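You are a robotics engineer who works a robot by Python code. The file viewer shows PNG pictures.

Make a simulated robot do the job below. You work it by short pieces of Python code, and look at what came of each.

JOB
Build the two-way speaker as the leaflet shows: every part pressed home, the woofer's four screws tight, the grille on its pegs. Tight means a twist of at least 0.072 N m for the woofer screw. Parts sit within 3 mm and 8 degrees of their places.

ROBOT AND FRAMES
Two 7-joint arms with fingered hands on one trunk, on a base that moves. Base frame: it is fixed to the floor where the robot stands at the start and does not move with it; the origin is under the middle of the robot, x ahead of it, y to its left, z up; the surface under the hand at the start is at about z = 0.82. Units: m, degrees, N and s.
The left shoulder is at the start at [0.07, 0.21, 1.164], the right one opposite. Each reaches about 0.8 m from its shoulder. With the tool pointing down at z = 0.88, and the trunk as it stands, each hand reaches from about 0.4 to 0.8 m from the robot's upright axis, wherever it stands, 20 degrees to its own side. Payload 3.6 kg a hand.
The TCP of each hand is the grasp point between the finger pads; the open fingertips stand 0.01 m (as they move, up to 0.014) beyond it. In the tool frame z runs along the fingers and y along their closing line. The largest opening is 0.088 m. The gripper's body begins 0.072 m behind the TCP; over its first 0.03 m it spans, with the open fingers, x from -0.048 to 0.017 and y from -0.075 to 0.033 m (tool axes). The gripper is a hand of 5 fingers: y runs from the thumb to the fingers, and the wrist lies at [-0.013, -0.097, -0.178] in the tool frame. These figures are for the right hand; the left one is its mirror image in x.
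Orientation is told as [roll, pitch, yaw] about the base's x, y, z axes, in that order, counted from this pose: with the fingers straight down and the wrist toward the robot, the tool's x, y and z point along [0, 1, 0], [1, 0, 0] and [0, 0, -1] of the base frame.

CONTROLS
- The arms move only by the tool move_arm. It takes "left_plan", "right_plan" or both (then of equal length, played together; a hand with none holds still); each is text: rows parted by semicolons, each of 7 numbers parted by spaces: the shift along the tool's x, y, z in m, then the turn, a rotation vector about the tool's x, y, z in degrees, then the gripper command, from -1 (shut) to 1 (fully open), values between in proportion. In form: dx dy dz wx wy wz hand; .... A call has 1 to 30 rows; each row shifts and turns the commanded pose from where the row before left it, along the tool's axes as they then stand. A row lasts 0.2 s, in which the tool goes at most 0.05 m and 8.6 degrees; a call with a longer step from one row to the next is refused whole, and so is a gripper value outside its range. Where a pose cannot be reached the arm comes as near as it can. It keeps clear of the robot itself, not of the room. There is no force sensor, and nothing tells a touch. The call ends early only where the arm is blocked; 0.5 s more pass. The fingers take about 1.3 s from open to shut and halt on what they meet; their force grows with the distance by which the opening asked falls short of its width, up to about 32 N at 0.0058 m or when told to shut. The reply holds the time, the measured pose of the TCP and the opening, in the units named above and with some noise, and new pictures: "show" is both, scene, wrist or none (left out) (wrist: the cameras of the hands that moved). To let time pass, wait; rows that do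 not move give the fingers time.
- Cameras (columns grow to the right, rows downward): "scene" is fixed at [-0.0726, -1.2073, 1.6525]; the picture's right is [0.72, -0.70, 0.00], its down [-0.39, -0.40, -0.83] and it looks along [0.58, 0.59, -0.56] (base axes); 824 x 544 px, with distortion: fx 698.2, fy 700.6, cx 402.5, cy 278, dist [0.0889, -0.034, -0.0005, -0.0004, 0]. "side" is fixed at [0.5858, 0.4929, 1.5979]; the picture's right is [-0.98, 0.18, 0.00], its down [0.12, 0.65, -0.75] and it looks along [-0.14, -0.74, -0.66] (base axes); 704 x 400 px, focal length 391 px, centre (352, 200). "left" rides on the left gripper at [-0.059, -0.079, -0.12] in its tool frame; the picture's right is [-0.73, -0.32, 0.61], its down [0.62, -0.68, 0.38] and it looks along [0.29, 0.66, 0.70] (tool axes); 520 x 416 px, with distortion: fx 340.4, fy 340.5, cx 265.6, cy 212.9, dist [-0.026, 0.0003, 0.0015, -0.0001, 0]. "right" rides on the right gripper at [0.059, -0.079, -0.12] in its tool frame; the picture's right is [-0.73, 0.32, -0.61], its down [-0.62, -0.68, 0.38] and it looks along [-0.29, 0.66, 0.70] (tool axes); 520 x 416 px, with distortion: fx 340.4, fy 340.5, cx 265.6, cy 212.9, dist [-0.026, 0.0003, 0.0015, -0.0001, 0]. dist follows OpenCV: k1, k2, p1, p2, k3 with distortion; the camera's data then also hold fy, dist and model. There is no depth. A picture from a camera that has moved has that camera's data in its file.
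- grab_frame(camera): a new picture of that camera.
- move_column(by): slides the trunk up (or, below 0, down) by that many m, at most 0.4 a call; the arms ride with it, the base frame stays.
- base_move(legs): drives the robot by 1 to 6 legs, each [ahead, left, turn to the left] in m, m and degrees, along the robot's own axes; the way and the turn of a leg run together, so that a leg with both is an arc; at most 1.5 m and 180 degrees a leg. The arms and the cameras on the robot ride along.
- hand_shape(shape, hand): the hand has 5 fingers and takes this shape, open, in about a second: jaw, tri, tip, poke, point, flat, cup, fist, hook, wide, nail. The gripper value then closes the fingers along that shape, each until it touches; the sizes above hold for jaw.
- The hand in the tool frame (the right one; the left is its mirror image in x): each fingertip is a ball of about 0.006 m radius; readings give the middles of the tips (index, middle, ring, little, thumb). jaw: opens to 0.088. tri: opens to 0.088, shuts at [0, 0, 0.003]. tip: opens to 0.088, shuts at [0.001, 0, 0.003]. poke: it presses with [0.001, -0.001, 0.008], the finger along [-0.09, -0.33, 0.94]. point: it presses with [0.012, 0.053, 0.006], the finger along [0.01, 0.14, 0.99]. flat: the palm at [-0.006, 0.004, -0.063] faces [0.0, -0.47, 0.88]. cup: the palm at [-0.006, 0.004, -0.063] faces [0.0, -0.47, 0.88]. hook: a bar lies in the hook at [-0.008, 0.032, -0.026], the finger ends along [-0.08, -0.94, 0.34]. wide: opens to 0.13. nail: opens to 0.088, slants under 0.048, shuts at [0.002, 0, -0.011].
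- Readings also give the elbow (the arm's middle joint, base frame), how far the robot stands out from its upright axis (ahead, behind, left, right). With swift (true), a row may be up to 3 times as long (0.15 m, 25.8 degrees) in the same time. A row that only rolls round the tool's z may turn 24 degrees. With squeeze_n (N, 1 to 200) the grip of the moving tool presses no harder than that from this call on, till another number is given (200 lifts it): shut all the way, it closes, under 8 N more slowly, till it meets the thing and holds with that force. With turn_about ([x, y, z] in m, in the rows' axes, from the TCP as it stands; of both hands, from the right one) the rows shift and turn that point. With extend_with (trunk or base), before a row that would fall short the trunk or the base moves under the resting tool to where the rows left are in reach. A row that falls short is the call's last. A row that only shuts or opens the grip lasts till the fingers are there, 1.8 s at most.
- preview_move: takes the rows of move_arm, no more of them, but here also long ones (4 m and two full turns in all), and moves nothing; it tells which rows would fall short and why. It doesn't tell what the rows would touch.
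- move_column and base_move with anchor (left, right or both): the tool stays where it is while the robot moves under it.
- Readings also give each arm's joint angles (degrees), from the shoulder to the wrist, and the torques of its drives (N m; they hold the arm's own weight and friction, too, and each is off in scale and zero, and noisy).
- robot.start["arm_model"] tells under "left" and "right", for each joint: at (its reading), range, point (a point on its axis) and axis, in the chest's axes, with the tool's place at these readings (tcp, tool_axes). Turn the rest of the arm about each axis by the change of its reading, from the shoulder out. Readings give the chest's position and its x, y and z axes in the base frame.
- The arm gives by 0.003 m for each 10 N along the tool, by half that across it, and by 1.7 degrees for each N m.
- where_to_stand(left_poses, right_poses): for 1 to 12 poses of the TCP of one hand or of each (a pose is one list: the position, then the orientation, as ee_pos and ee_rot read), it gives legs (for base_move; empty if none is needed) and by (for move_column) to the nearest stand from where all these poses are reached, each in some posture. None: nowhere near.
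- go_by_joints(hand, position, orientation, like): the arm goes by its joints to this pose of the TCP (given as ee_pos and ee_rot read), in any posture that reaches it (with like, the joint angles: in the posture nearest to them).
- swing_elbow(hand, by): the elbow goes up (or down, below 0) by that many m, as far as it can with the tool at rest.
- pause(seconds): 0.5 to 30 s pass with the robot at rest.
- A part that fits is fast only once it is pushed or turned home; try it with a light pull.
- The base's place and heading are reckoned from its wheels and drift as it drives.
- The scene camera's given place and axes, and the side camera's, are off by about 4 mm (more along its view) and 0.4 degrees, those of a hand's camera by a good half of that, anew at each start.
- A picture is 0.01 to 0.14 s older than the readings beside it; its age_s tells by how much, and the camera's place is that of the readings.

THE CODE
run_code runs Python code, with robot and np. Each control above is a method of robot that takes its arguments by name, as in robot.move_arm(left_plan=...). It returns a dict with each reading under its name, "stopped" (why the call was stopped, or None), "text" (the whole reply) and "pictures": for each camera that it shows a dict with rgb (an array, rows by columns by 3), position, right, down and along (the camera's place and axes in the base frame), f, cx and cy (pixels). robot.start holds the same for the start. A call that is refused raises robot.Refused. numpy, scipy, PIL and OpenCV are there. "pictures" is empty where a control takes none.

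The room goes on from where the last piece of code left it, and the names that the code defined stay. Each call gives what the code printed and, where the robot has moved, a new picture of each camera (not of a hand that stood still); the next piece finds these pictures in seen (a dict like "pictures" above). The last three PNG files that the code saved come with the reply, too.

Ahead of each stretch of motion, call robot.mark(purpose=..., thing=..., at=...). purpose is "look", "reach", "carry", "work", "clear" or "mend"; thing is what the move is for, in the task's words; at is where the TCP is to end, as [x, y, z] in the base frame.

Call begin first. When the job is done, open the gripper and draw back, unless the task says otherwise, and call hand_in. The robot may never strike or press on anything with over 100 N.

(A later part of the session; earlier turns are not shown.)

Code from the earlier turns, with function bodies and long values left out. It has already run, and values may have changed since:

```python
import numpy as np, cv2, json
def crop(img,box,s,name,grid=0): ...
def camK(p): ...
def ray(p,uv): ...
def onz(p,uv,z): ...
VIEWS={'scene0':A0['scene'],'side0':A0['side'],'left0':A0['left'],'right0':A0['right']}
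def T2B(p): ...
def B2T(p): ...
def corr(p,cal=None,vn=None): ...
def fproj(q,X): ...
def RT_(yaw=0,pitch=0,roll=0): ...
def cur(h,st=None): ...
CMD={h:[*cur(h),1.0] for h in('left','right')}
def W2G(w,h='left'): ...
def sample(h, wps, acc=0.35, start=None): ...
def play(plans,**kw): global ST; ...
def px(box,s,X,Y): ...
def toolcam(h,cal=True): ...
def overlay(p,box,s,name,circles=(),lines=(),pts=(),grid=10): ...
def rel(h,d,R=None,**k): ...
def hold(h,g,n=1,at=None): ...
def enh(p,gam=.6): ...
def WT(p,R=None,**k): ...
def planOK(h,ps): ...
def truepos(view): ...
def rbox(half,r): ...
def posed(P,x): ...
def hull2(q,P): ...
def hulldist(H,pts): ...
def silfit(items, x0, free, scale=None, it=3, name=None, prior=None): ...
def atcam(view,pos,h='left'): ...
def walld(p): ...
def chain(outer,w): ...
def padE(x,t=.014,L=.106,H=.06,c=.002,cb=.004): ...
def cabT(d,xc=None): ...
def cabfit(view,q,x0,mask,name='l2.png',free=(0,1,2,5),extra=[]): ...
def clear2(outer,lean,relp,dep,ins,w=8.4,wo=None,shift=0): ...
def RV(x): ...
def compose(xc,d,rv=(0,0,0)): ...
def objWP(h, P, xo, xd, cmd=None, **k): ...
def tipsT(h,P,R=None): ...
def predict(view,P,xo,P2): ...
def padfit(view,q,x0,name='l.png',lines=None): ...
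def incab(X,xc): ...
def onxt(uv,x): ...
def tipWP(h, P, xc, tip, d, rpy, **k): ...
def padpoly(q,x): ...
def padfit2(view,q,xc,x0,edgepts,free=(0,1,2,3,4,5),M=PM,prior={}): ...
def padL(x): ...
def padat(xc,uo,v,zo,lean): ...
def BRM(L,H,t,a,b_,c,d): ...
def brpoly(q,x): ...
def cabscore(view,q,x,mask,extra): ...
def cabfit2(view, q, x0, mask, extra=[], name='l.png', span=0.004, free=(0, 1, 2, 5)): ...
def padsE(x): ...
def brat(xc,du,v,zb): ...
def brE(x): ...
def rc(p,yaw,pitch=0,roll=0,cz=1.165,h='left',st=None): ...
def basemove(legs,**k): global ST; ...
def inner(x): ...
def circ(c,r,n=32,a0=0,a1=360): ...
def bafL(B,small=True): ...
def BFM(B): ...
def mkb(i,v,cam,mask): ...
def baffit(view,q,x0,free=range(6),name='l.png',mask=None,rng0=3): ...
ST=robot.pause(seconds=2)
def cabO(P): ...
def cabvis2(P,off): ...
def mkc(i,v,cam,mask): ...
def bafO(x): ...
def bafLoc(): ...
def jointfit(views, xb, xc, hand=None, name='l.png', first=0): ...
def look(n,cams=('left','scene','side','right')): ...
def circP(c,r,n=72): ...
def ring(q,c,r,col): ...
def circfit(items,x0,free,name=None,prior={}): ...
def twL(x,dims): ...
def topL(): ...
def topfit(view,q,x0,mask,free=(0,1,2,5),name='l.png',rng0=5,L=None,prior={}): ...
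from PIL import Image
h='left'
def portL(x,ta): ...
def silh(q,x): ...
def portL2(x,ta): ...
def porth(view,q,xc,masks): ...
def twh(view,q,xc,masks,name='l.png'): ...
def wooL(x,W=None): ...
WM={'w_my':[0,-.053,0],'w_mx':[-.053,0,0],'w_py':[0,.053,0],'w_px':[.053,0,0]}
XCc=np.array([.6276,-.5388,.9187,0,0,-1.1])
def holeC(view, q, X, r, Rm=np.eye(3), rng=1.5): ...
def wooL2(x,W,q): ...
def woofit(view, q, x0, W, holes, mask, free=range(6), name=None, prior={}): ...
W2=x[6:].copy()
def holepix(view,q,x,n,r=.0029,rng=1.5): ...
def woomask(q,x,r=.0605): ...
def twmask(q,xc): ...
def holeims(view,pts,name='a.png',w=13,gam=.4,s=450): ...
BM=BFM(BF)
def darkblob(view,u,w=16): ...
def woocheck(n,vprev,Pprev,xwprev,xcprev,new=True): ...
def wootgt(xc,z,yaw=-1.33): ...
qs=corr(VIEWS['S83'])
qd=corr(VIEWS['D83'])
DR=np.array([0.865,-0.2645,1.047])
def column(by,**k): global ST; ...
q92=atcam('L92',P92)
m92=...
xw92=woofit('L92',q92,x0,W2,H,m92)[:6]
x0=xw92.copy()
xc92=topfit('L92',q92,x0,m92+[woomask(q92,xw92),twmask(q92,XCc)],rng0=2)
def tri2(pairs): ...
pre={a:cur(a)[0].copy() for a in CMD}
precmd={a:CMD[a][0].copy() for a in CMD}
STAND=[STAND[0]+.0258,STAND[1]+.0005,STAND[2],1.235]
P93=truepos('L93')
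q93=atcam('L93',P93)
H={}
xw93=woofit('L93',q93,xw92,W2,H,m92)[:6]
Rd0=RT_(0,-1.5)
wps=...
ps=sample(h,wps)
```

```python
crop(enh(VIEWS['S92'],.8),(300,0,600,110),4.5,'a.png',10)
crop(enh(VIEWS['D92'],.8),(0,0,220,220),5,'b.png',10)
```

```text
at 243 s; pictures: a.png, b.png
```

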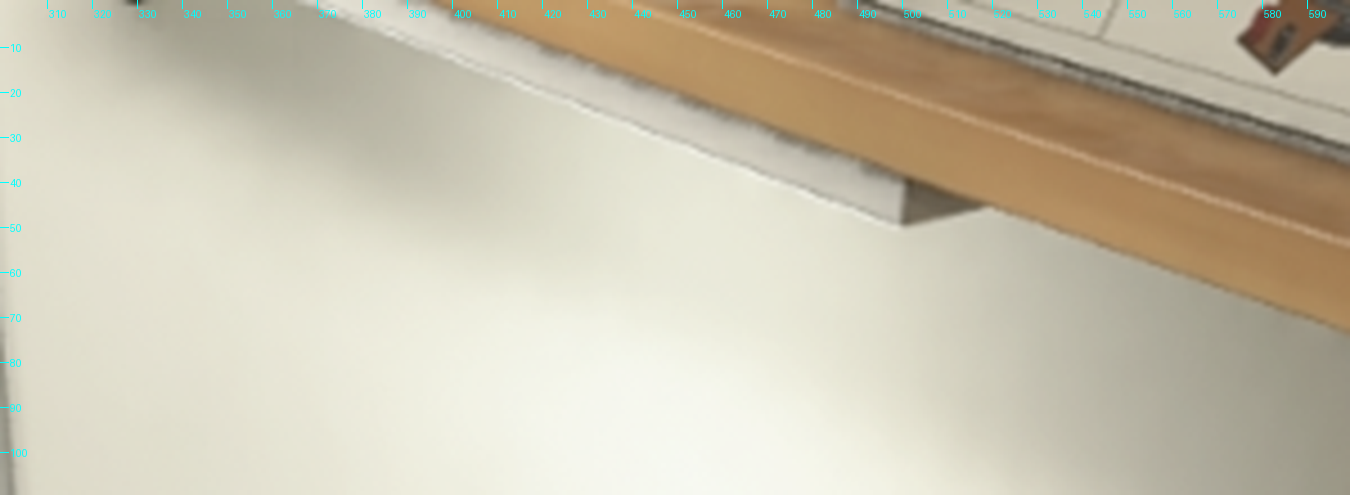

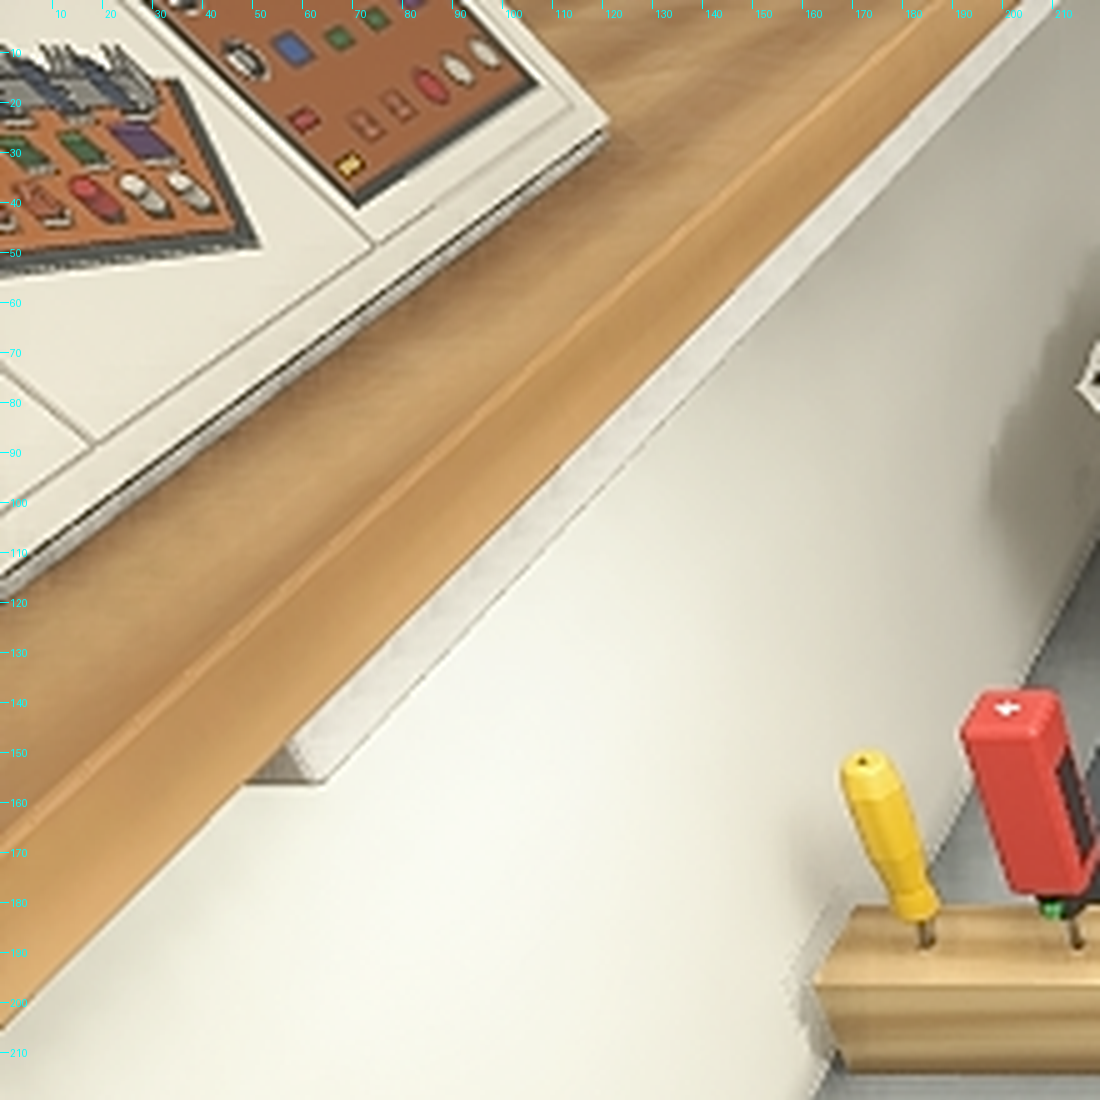

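```python
def edgeuz(ps,pd):
    A=[];b=[]
    for q,P in ((qs,ps),(qd,pd)):
        for u in P:
            c,v=ray(q,u); c=B2T(c); v=B2T(v[0]); n=np.array([v[2],-v[0]]); n/=np.linalg.norm(n); A.append(n); b.append(n@c[[0,2]])
    return np.linalg.lstsq(np.array(A),np.array(b),rcond=None)[0]
b1=(300,0,600,110); b2=(0,0,220,220)
print('lamp',edgeuz([px(b1,4.5,902,228),px(b1,4.5,340,8)],[px(b2,5,327,783),px(b2,5,1050,12)]))
print('shelf',edgeuz([px(b1,4.5,1345,330),px(b1,4.5,440,2)],[px(b2,5,2,1028),px(b2,5,1010,5)]))
```

```text
lamp [0.7549 1.383 ]
shelf [0.7487 1.4001]
at 243 s; pictures: none, as the robot has not moved
```

```python
play({h:ps},squeeze_n=25)
look(94)
crop(enh(VIEWS['L94'],.8),(200,170,480,416),4.5,'a.png',10)
crop(enh(VIEWS['D94'],.8),(150,90,270,220),8,'b.png',10)
```

```text
TEXT: ["left joints allow a turn about the tool's z of: [10.0, -20.0]"]
left t 246.5 T [ 0.8662 -0.265   1.0756] rpy [-0.1 -1.3 -0.2] err mm [ 0.4 -0.1 -1.1] deg [-0.1  0.2 -0.2] w 0.0599 chest 1.232 
   q [94.3, 11.6, -98.6, 32.1, 84.2, -53.5, 24.2] 
   tq [24.15, 0.14, 2.23, -0.5, -0.21, 0.59, 0.12] stopped None
L94 tool by cam pose [ 0.8659 -0.2645  1.0754] minus cmd [ 0.1  0.4 -1.3] [ 0.06  0.14 -0.19]
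R94 tool by cam pose [ 0.5187 -0.8264  1.2392] minus cmd [6.3 2.1 1.9] [-0.13 -0.06  0.05]
at 246 s; pictures: scene, left, side, a.png, b.png
```

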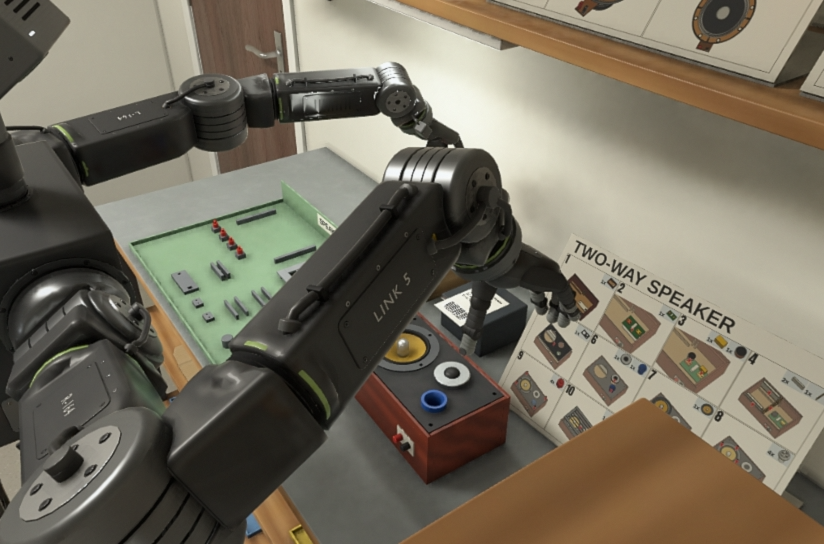

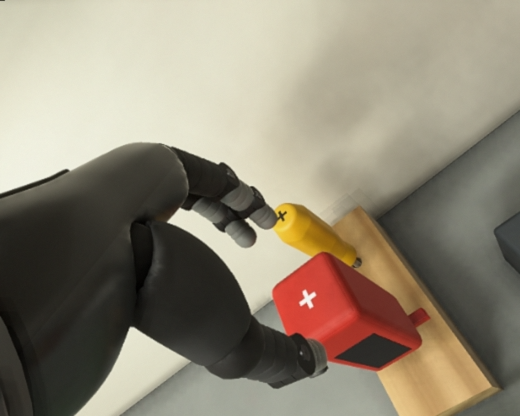

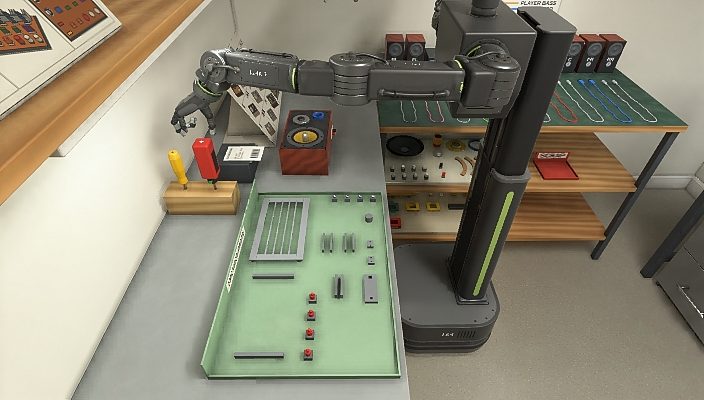

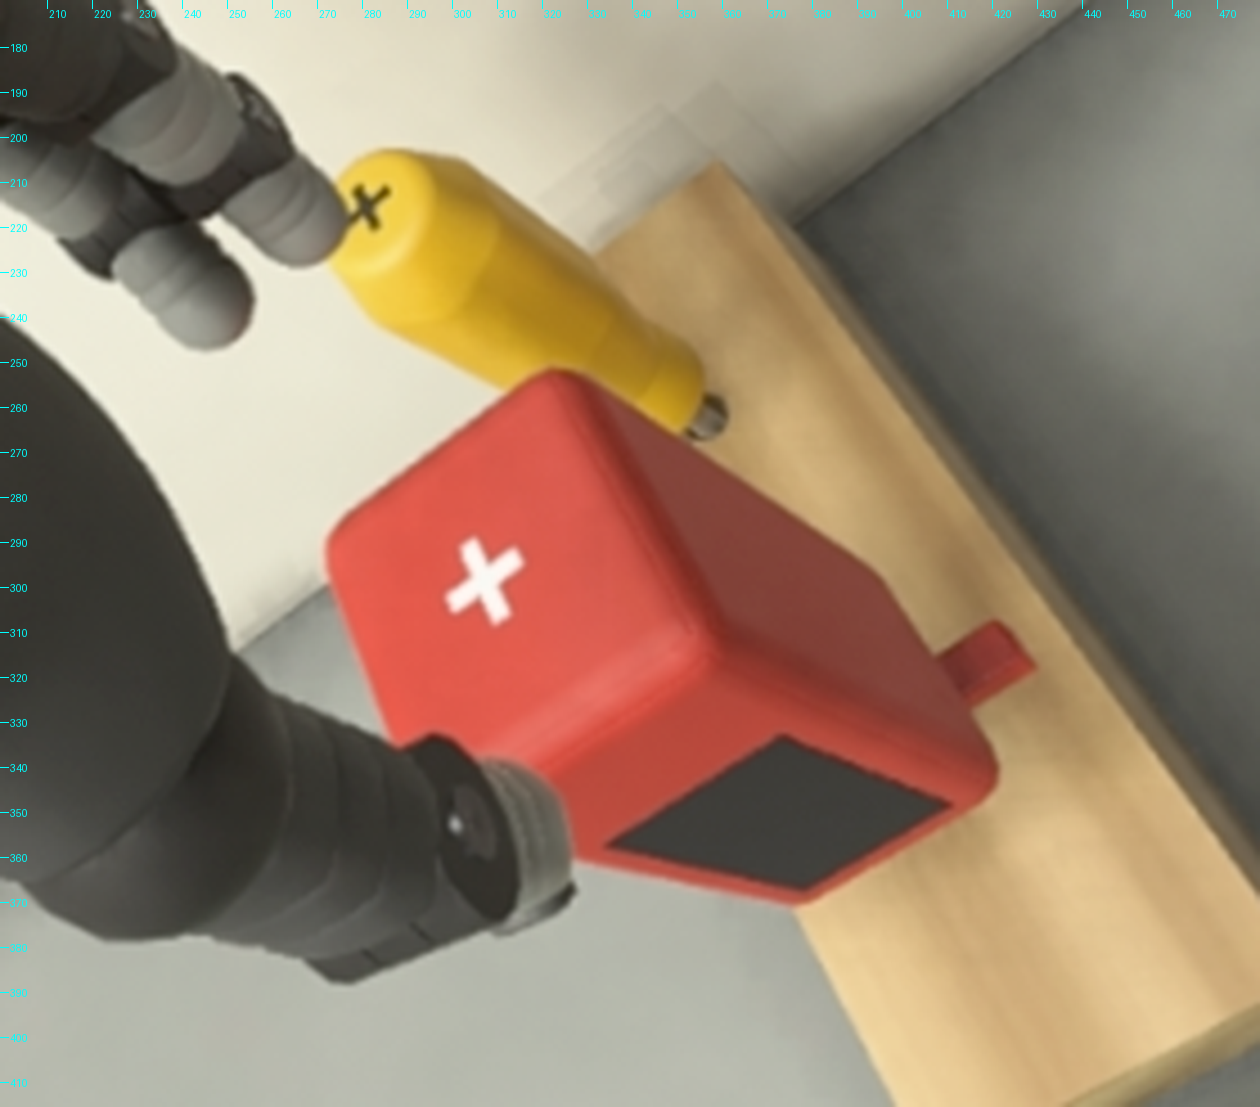

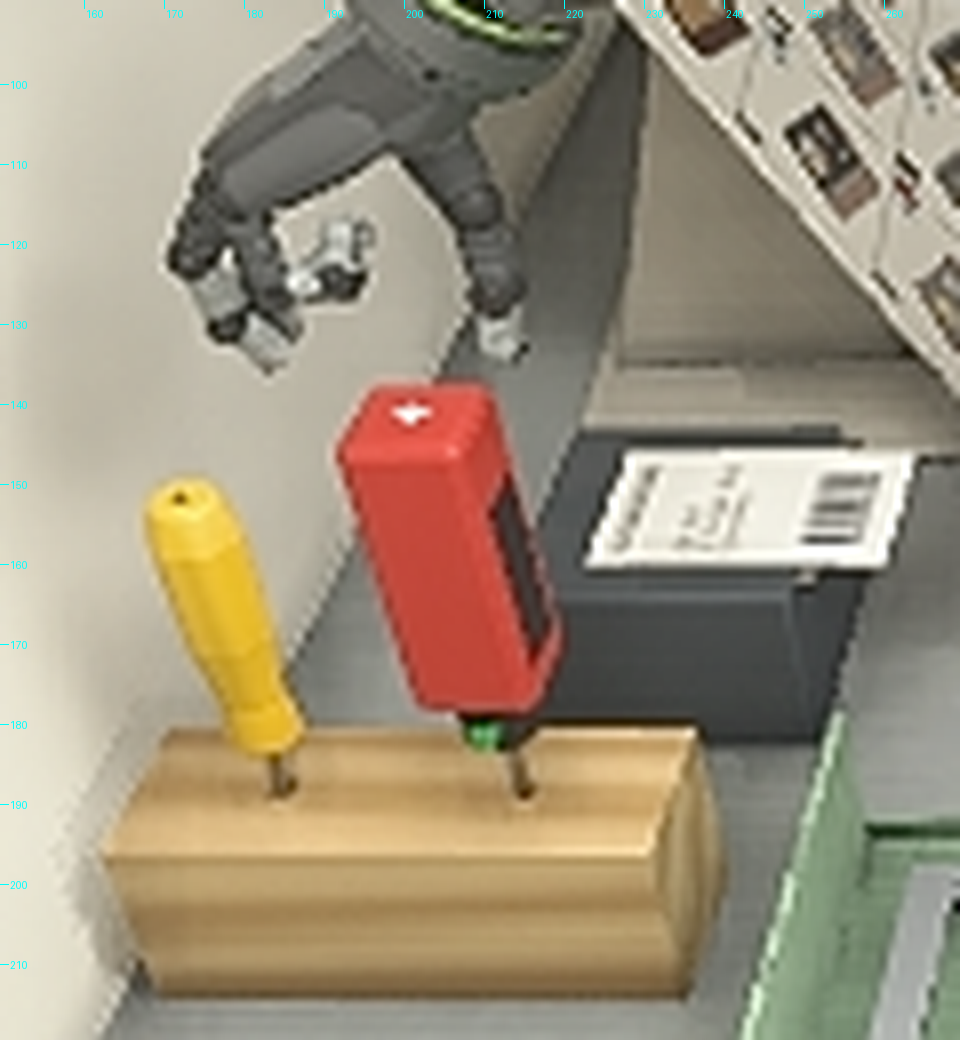

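```python
P94=truepos('L94'); q94=atcam('L94',P94); print(P94)
def dbody(x,D=None):
    a,b,Hh,r=(x[6:10] if D is None else D)
    return posed(rbox([a,b,Hh/2],r)-[0,0,Hh/2],x)
red=lambda im:(im[...,0]-im[...,1])-np.maximum(im[...,1]-im[...,2],0)*1.0
qd94=corr(VIEWS['D94']); qs83=corr(VIEWS['S83'])
print(tri2([(q94,px((200,170,480,416),4.5,485,581)),(qd94,px((150,90,270,220),8,411,413)),(qs83,px((410,170,520,290),9,281,162))]))
x0=np.r_[DR,0,0,0,.02,.02,.105,.004]
xd=silfit([('L94',q94,dbody,red,[(190,345),(15,125)]),('D94',qd94,dbody,red,None),('S83',qs83,dbody,red,[(110,70)])],x0,[0,1,2,3,4,5,6,7,8,9],it=4,name='l.png')
```

```text
[ 0.8659 -0.2656  1.0756]
(array([ 0.8647, -0.264 ,  1.0471]), [array([ 0.2, -1.8]), array([0.1, 0.1]), array([-0.3, -0.1])])
fit [ 0.8642 -0.2634  1.0468] [ 0.8 -0.1 -0.1] [0.0211 0.0211 0.1071 0.007 ] n 352 med 0.13 sd [0.26 0.19 0.37 0.13 0.21 0.28 0.14 0.16 0.72 0.4 ]
at 246 s; pictures: l.png
```

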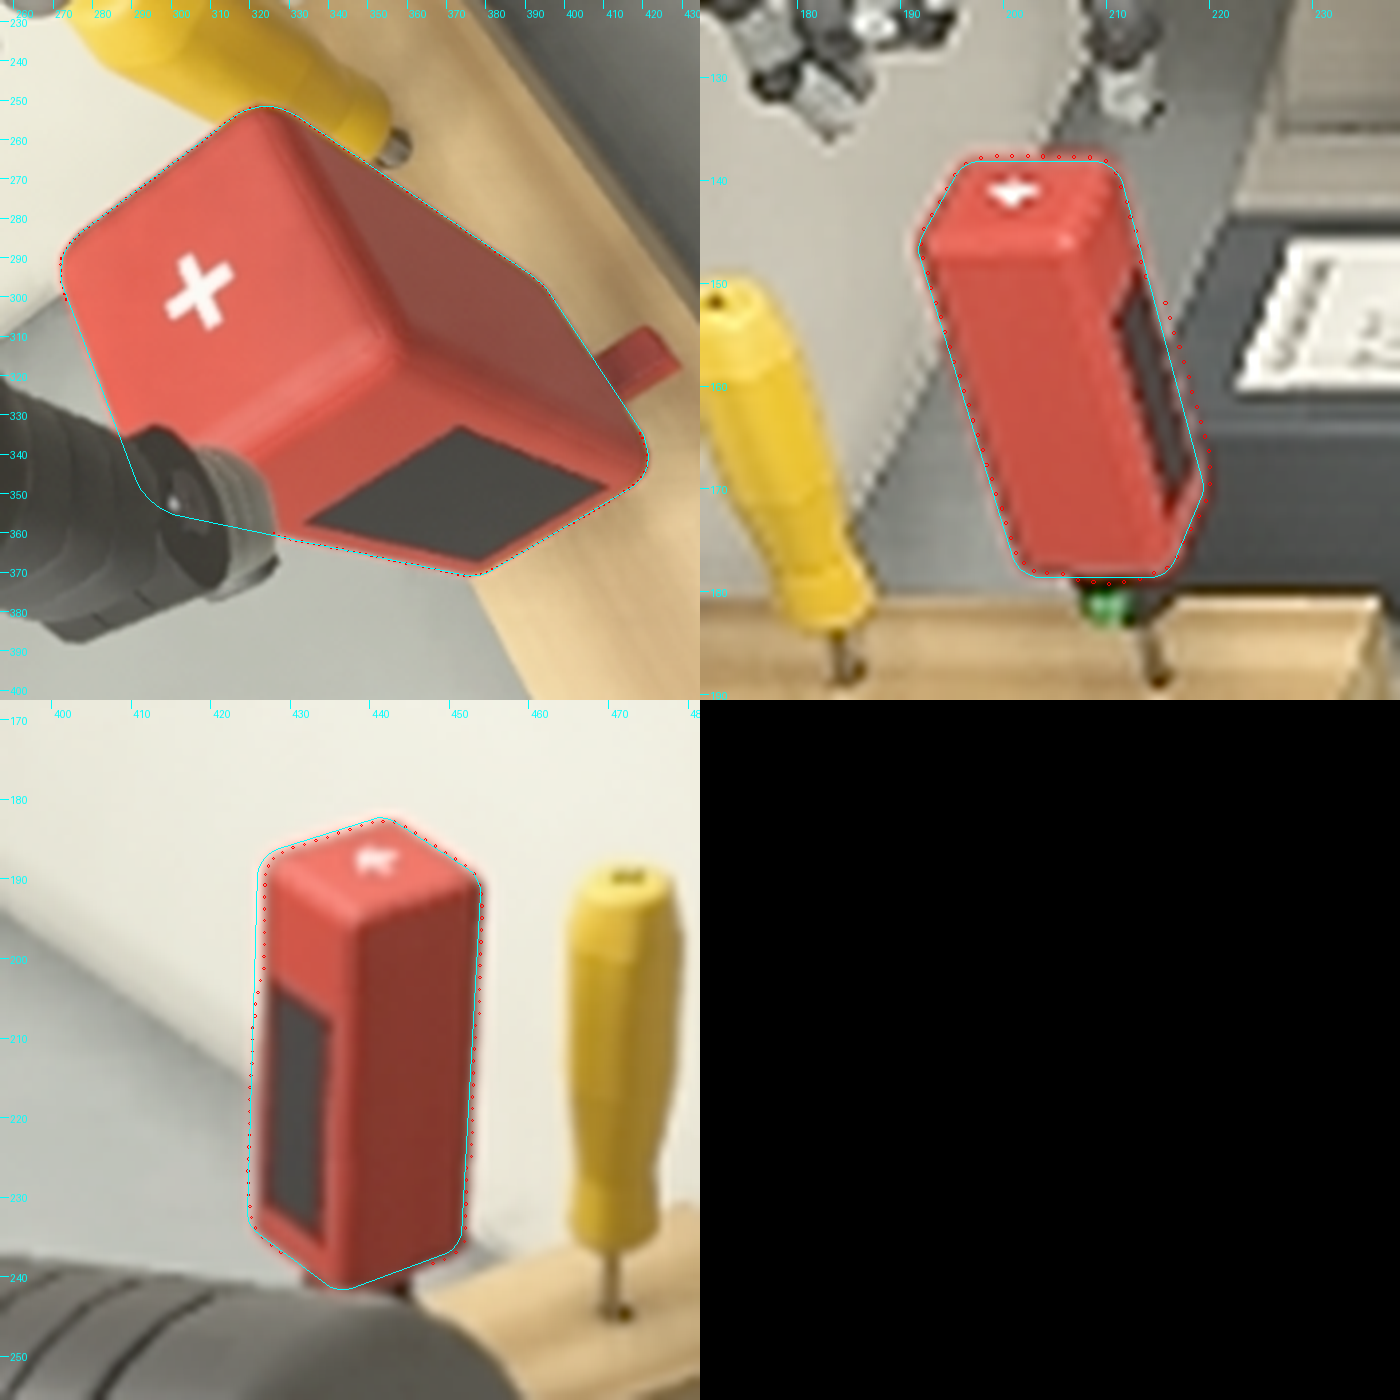

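```python
DD=xd[6:10].copy(); XD0=xd[:6].copy()
G0=posed(np.array([0,0,-.020]),XD0)
for roll in (0,12,18):
  for p in (-1.5,-3):
    print(roll,p,rc(G0,0,p,roll,cz=1.232),rc(G0+[0,0,.075],0,p,roll,cz=1.232))
# sight of the tip
def sight(roll,p,ztip):
    R=RT_(0,p,roll); q=dict(toolcam('left')); K,d,Rc,c=camK(q); q['position']=R@c+T2B(G0); q['right'],q['down'],q['along']=Rc@R.T
    u=fproj(q,T2B(np.r_[G0[:2],ztip])); return u[0].round(),hulldist(hull2(q,dbody(XD0,DD)),u).round(1)
for roll in (0,12,18): print(roll,[sight(roll,-1.5,z) for z in(.88,.865,.85)])
SC=np.array([[u,-0.2876,0.8413] for u in(0.5308,0.4924,0.4547,0.4164)])
HO=np.array([posed(np.array(WM[k]),xw92) for k in('w_px','w_py','w_mx','w_my')])
for cz in (1.232,1.40):
  for yaw in (-90,-60,-30,0):
    print(cz,yaw,[rc(s+[0,0,.17],yaw,0,18,cz=cz)[0] for s in SC],[rc(s+[0,0,.22],yaw,0,18,cz=cz)[0] for s in SC],[rc(s+[0,0,.19],yaw,0,18,cz=cz)[0] for s in HO],rc(SC[3]+[0,0,.17],yaw,0,18,cz=cz)[1],rc(HO[3]+[0,0,.17],yaw,0,18,cz=cz)[1])
```

```text
0 -1.5 (np.float64(0.0), [81, 10, -64, 30, 52, -57, 21]) (np.float64(0.0), [89, 9, -67, 29, 57, -63, 19])
0 -3 (np.float64(0.0), [79, 12, -65, 35, 50, -57, 24]) (np.float64(0.0), [88, 12, -67, 34, 56, -63, 22])
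12 -1.5 (np.float64(0.0), [82, 4, -69, 26, 43, -60, 22]) (np.float64(0.0), [90, 4, -71, 25, 50, -65, 19])
12 -3 (np.float64(0.0), [81, 7, -70, 31, 42, -60, 25]) (np.float64(0.0), [89, 7, -73, 31, 49, -65, 23])
18 -1.5 (np.float64(0.0), [83, 0, -71, 21, 39, -60, 21]) (np.float64(0.0), [91, 0, -73, 20, 45, -65, 18])
18 -3 (np.float64(0.0), [82, 4, -72, 28, 38, -61, 25]) (np.float64(0.0), [90, 4, -75, 28, 45, -66, 22])
0 [(array([393., 331.]), array([-1.1])), (array([400., 334.]), array([6.1])), (array([406., 337.]), array([13.]))]
12 [(array([427., 308.]), array([7.8])), (array([436., 310.]), array([17.1])), (array([445., 311.]), array([25.9]))]
18 [(array([444., 295.]), array([14.2])), (array([455., 296.]), array([24.7])), (array([465., 297.]), array([34.5]))]
1.232 -90 [np.float64(0.0), np.float64(0.0), np.float64(4.9), np.float64(42.6)] [np.float64(0.0), np.float64(0.0), np.float64(9.4), np.float64(47.3)] [np.float64(0.0), np.float64(0.0), np.float64(0.0), np.float64(0.0)] [80, 75, -92, 142, 88, -45, -34] [87, 13, -80, 88, 82, -59, -21]
1.232 -60 [np.float64(0.0), np.float64(11.4), np.float64(51.0), np.float64(90.3)] [np.float64(0.0), np.float64(15.9), np.float64(54.3), np.float64(92.6)] [np.float64(0.0), np.float64(0.0), np.float64(0.0), np.float64(0.0)] [94, 65, -105, 142, 67, -52, 15] [97, 10, -92, 93, 65, -62, 25]
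1.232 -30 [np.float64(0.0), np.float64(23.9), np.float64(62.2), np.float64(99.0)] [np.float64(0.0), np.float64(27.8), np.float64(64.6), np.float64(100.2)] [np.float64(0.0), np.float64(0.0), np.float64(0.0), np.float64(0.0)] [108, 36, -117, 142, 59, -79, 76] [114, -2, -110, 88, 73, -66, 62]
1.232 0 [np.float64(0.0), np.float64(0.0), np.float64(26.9), np.float64(57.9)] [np.float64(0.0), np.float64(0.0), np.float64(31.2), np.float64(62.3)] [np.float64(0.0), np.float64(0.0), np.float64(0.0), np.float64(0.0)] [133, 2, -136, 142, 75, -68, 126] [121, -17, -121, 74, 91, -75, 81]
1.4 -90 [np.float64(0.0), np.float64(0.0), np.float64(0.0), np.float64(0.0)] [np.float64(0.0), np.float64(0.0), np.float64(0.0), np.float64(0.0)] [np.float64(0.0), np.float64(0.0), np.float64(0.0), np.float64(0.0)] [15, 65, -59, 132, 48, -40, -36] [63, 11, -78, 82, 63, -52, -29]
1.4 -60 [np.float64(0.0), np.float64(0.0), np.float64(0.0), np.float64(0.0)] [np.float64(0.0), np.float64(0.0), np.float64(0.0), np.float64(25.0)] [np.float64(0.0), np.float64(0.0), np.float64(0.0), np.float64(0.0)] [12, 61, -63, 138, 8, -52, 15] [65, 9, -85, 88, 37, -60, 19]
1.4 -30 [np.float64(0.0), np.float64(0.0), np.float64(0.0), np.float64(0.0)] [np.float64(0.0), np.float64(0.0), np.float64(0.0), np.float64(30.6)] [np.float64(0.0), np.float64(0.0), np.float64(0.0), np.float64(0.0)] [3, 47, -58, 139, -10, -78, 35] [83, -2, -107, 83, 42, -69, 65]
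1.4 0 [np.float64(0.0), np.float64(0.0), np.float64(0.0), np.float64(0.0)] [np.float64(0.0), np.float64(0.0), np.float64(0.0), np.float64(0.0)] [np.float64(0.0), np.float64(0.0), np.float64(0.0), np.float64(0.0)] [-32, -9, -23, 134, -41, -72, 4] [92, -17, -121, 68, 65, -76, 89]
at 246 s; pictures: none, as the robot has not moved
```

```python
Rg=RT_(0,-2.5,13)
tgt=G0+B2T(Rg@np.array([0,.0012,0]))
d=tgt-P94; print(d*1000)
robot.mark(purpose='reach',thing='power driver',at=list(T2B(tgt)))
ps=sample(h,[rel(h,np.r_[d[:2],-.012],Rg,v=.06,w=25,b=.003),rel(h,d,v=.05)])
if planOK(h,ps): play({h:ps},squeeze_n=25)
look(95,('left','side'))
P95=truepos('L95'); q95=atcam('L95',P95); print(P95)
print(incab(tipsT(h,P95),XD0)*1000)
overlay(enh(VIEWS['L95'],.8),(160,140,500,416),3.5,'a.png',lines=[(np.vstack([hull2(q95,dbody(XD0,DD))]*2),(0,255,255))])
crop(enh(VIEWS['D95'],.8),(150,90,270,220),8,'b.png',10)
```

```text
[ -0.5177   2.4393 -48.7727]
TEXT: ["left joints allow a turn about the tool's z of: [20.0, -20.0]"]
left t 248.6 T [ 0.8673 -0.2613  1.0274] rpy [12.8 -2.1  0.1] err mm [ 2.   1.2 -0.5] deg [-0.2  0.4  0.1] w 0.0599 chest 1.232 
   q [91.0, 7.1, -105.4, 31.1, 73.1, -52.7, 30.6] 
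   tq [23.09, -0.76, 2.36, -1.22, -0.38, 0.52, 0.06] stopped None
L95 tool by cam pose [ 0.8656 -0.2637  1.027 ] minus cmd [ 0.3 -1.2 -0.9] [ 0.02  0.29 -0.01]
[ 0.8663 -0.2633  1.0273]
[[ 37.0953  -5.4687 -23.3813]
 [ 36.3418   8.4623 -20.1799]
 [ -5.6971  10.7622  30.4104]
 [ -7.9167  18.3449  37.8047]
 [-32.5844   0.0869 -23.1002]]
at 249 s; pictures: scene, left, side, a.png, b.png
```

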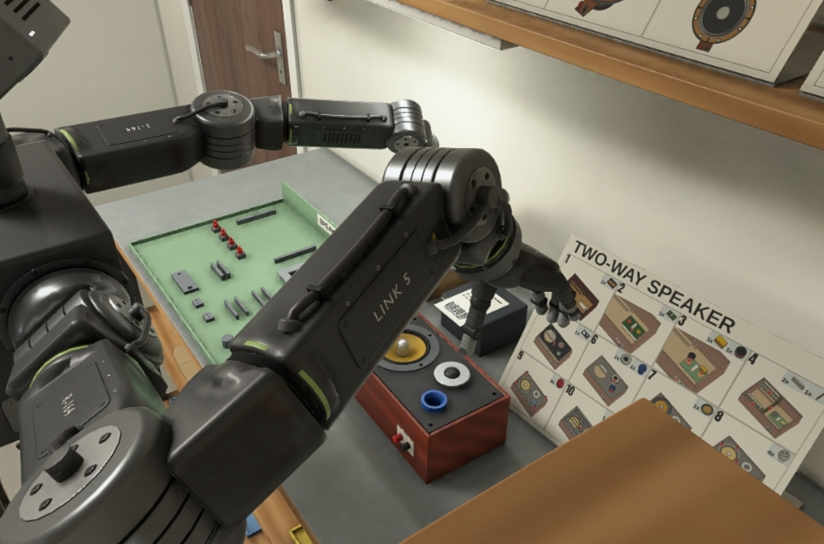

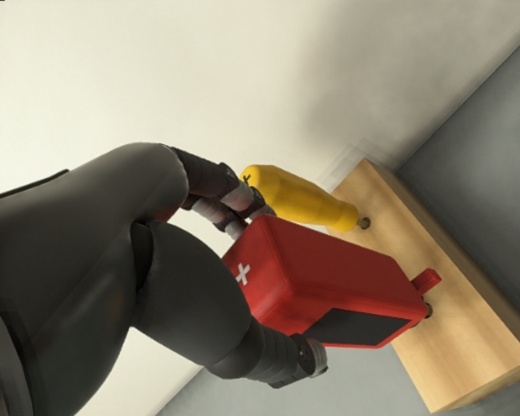

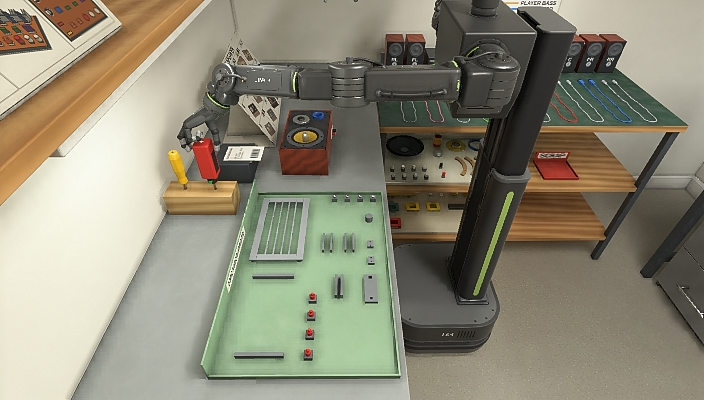

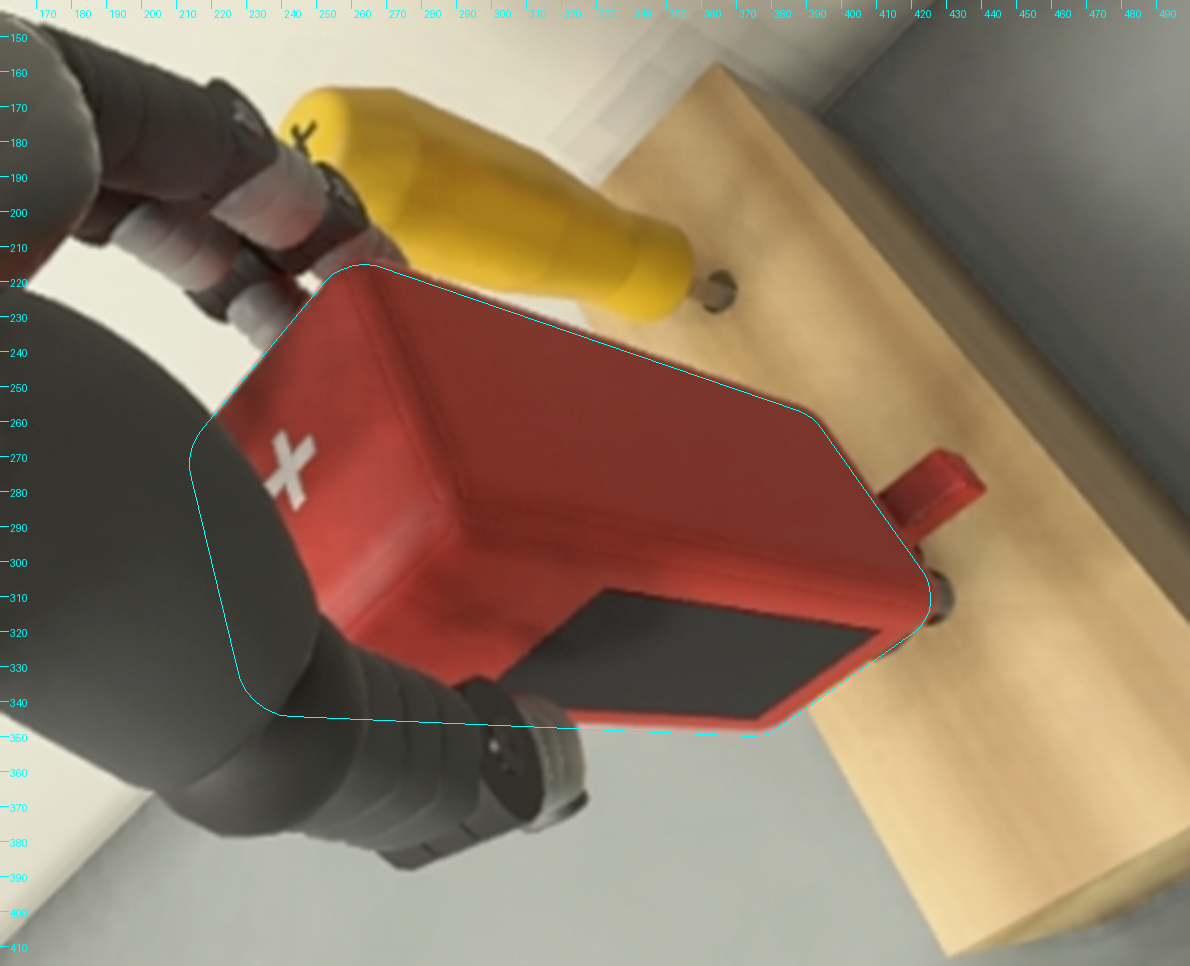

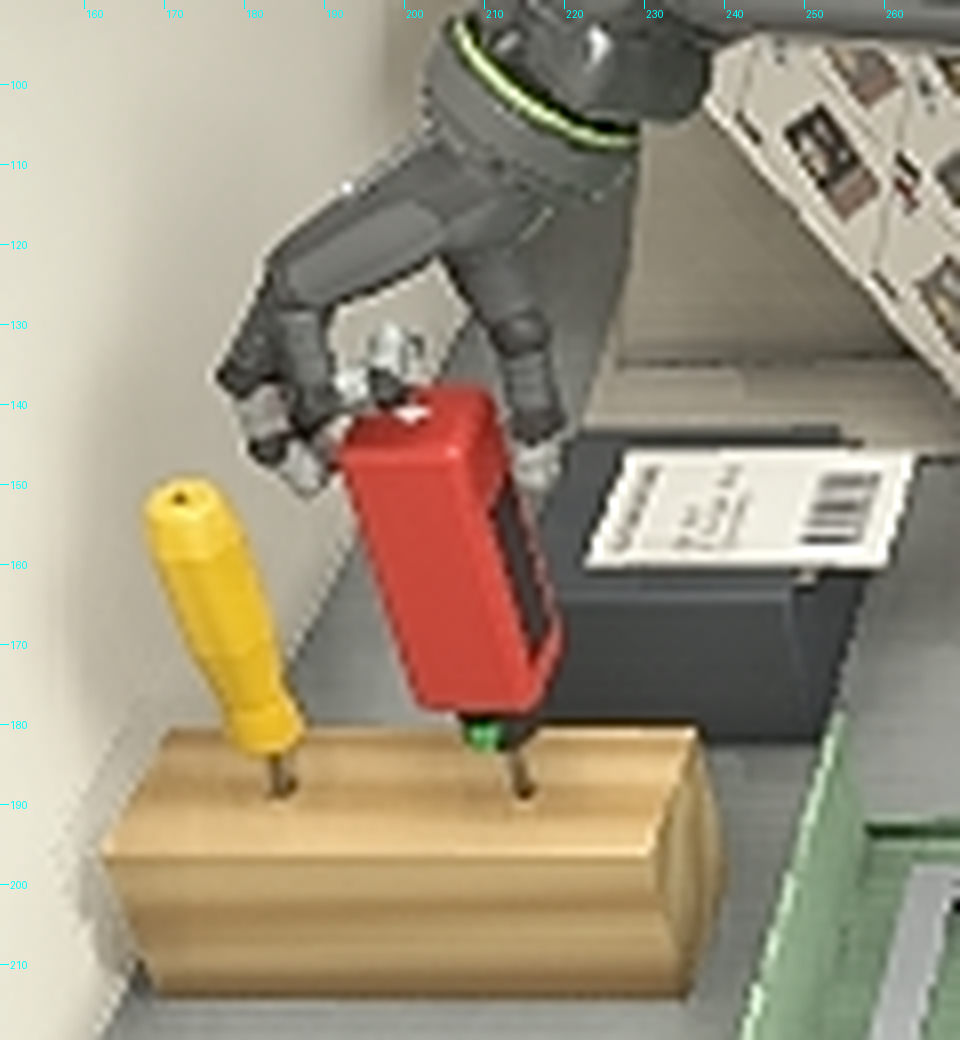

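```python
ps=sample(h,[rel(h,[-.0005,-.0008,-.001],v=.02)]); ps+=hold(h,-1.,1,at=ps[-1])
play({h:ps},squeeze_n=25)
look(96,('left',))
PUT=[CMD[h][0].copy(),CMD[h][1].copy()]
robot.mark(purpose='carry',thing='power driver',at=list(CMD[h][0]+[0,0,.075]))
ps=sample(h,[rel(h,[-.001,-.0005,.075],v=.06)])
if planOK(h,ps): play({h:ps},squeeze_n=25)
look(97)
print(ST['left_fingertips'])
Image.fromarray(np.hstack([enh(VIEWS[k],.8)[150:416,200:520] for k in('L96','L97')])).resize((1600,665),Image.LANCZOS).save('a.png')
crop(enh(VIEWS['D97'],.8),(140,70,270,220),7,'b.png',10)
```

```text
TEXT: ["left joints allow a turn about the tool's z of: [20.0, -20.0]"]
left t 250.3 T [ 0.8648 -0.2617  1.0259] rpy [12.8 -2.2  0. ] err mm [ 0.   1.5 -1. ] deg [-0.2  0.3 -0. ] w 0.0343 chest 1.232 
   q [91.1, 7.6, -105.7, 32.2, 72.7, -52.7, 31.5] 
   tq [23.84, 0.19, 2.22, -0.99, -0.36, 0.61, 0.11] stopped None
L96 tool by cam pose [ 0.8657 -0.2634  1.0265] minus cmd [ 0.9 -0.1 -0.5] [-0.04  0.18  0.03]
TEXT: ["left joints allow a turn about the tool's z of: [20.0, -20.0]"]
left t 252.3 T [ 0.8642 -0.263   1.1002] rpy [12.8 -2.1  0.1] err mm [ 0.4  0.8 -1.7] deg [-0.2  0.4  0.1] w 0.0291 chest 1.2323 
   q [98.1, 8.1, -104.5, 33.4, 76.5, -58.9, 27.9] 
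   tq [26.64, -0.69, 2.96, -1.55, -0.44, 0.66, 0.05] stopped None
L97 tool by cam pose [ 0.8635 -0.264   1.1008] minus cmd [-0.3 -0.3 -1.1] [-0.05  0.3   0.  ]
R97 tool by cam pose [ 0.519  -0.8264  1.2392] minus cmd [6.6 2.1 1.9] [-0.14 -0.06  0.04]
[[-0.007, 0.0209, 0.0033], [0.0061, 0.0214, 0.0027], [0.0211, -0.0037, -0.0548], [0.0312, -0.0036, -0.0589], [-0.0007, -0.0267, 0.003]]
at 252 s; pictures: scene, left, side, a.png, b.png
```

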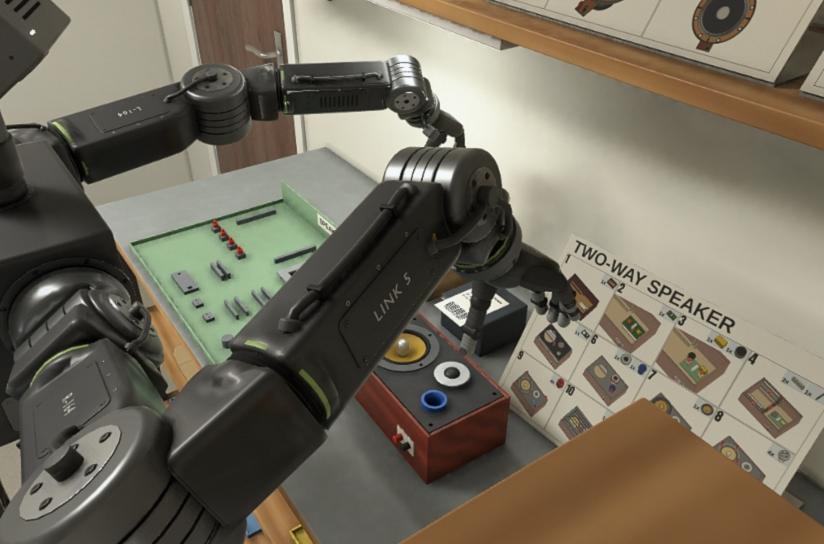

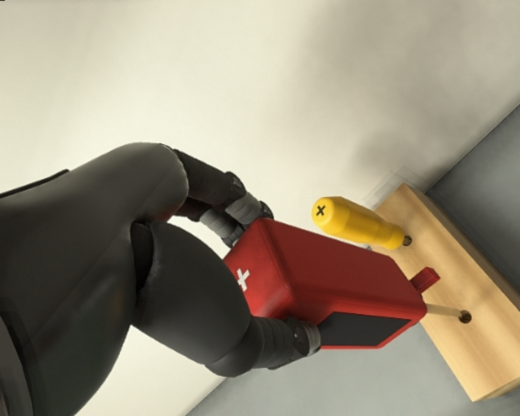

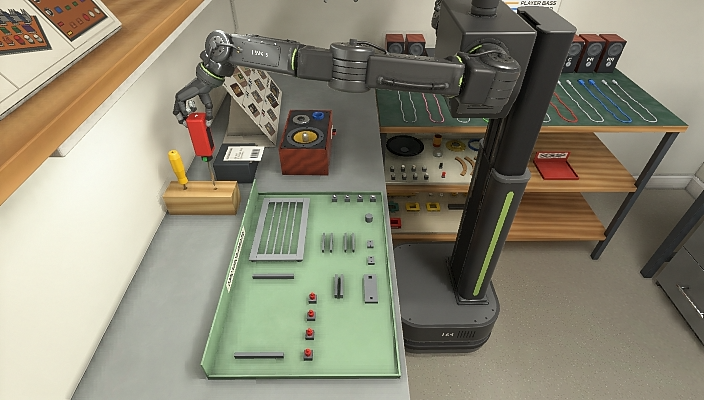

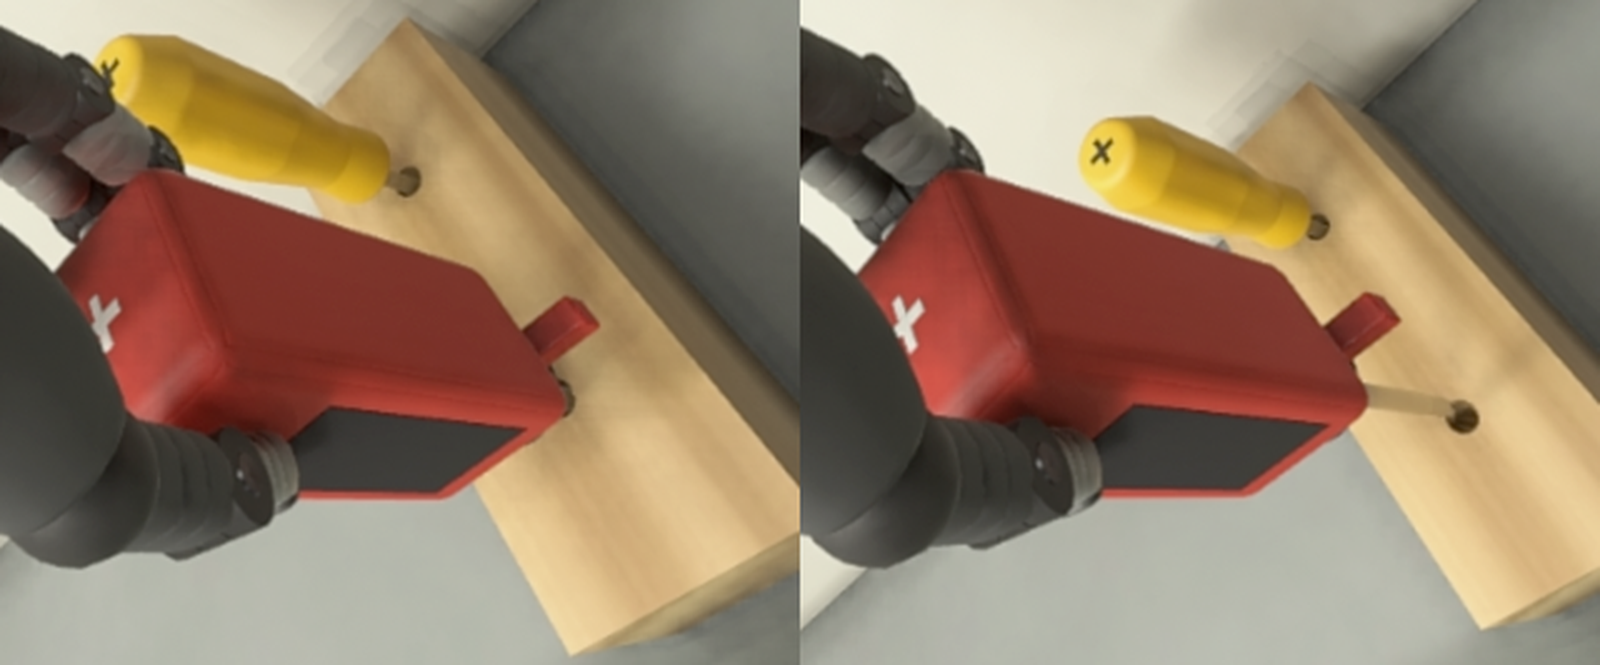

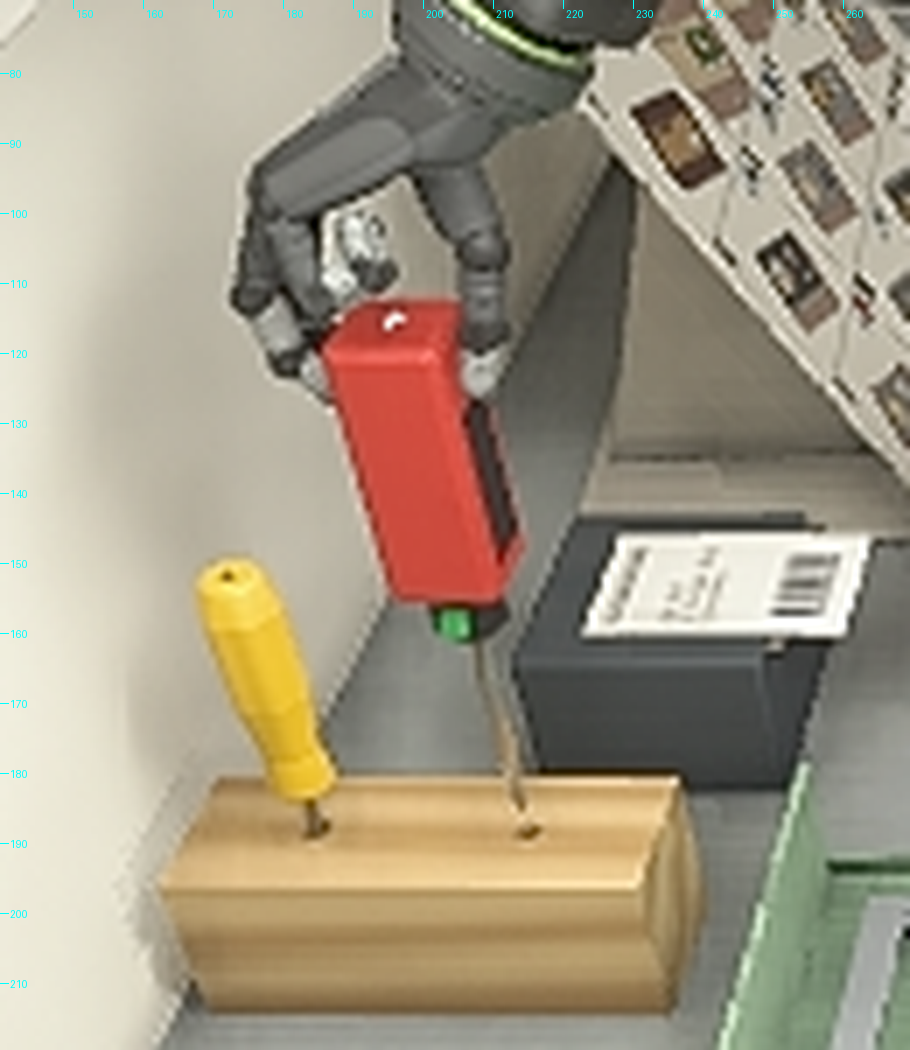

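```python
P97=truepos('L97'); q97=atcam('L97',P97); qd97=corr(VIEWS['D97'])
xd97=silfit([('L97',q97,lambda x:dbody(x,DD),red,[(200,335),(358,85)]),('D97',qd97,lambda x:dbody(x,DD),red,[(340,200)])],np.r_[XD0[:3]+[0,0,.074],0.8,0,0],range(6),it=4,name='l.png')
ax=lambda x,s:posed(np.array([[0,0,-t] for t in s]),x)
A=ax(xd97,[.107,.13,.2,.21,.22,.23])
overlay(enh(VIEWS['L97'],1.),(410,285,490,345),16,'a.png',pts=[(u,(0,0,255)) for u in fproj(q97,T2B(A))])
overlay(enh(VIEWS['D97'],1.),(190,150,230,200),20,'b.png',pts=[(u,(0,0,255)) for u in fproj(qd97,T2B(A))])
```

```text
fit [ 0.8587 -0.2652  1.1208] [ 0.7 -1.9  0.9] [] n 268 med 0.2 sd [0.25 0.18 0.19 0.1  0.13 0.29]
at 252 s; pictures: l.png, a.png, b.png
```

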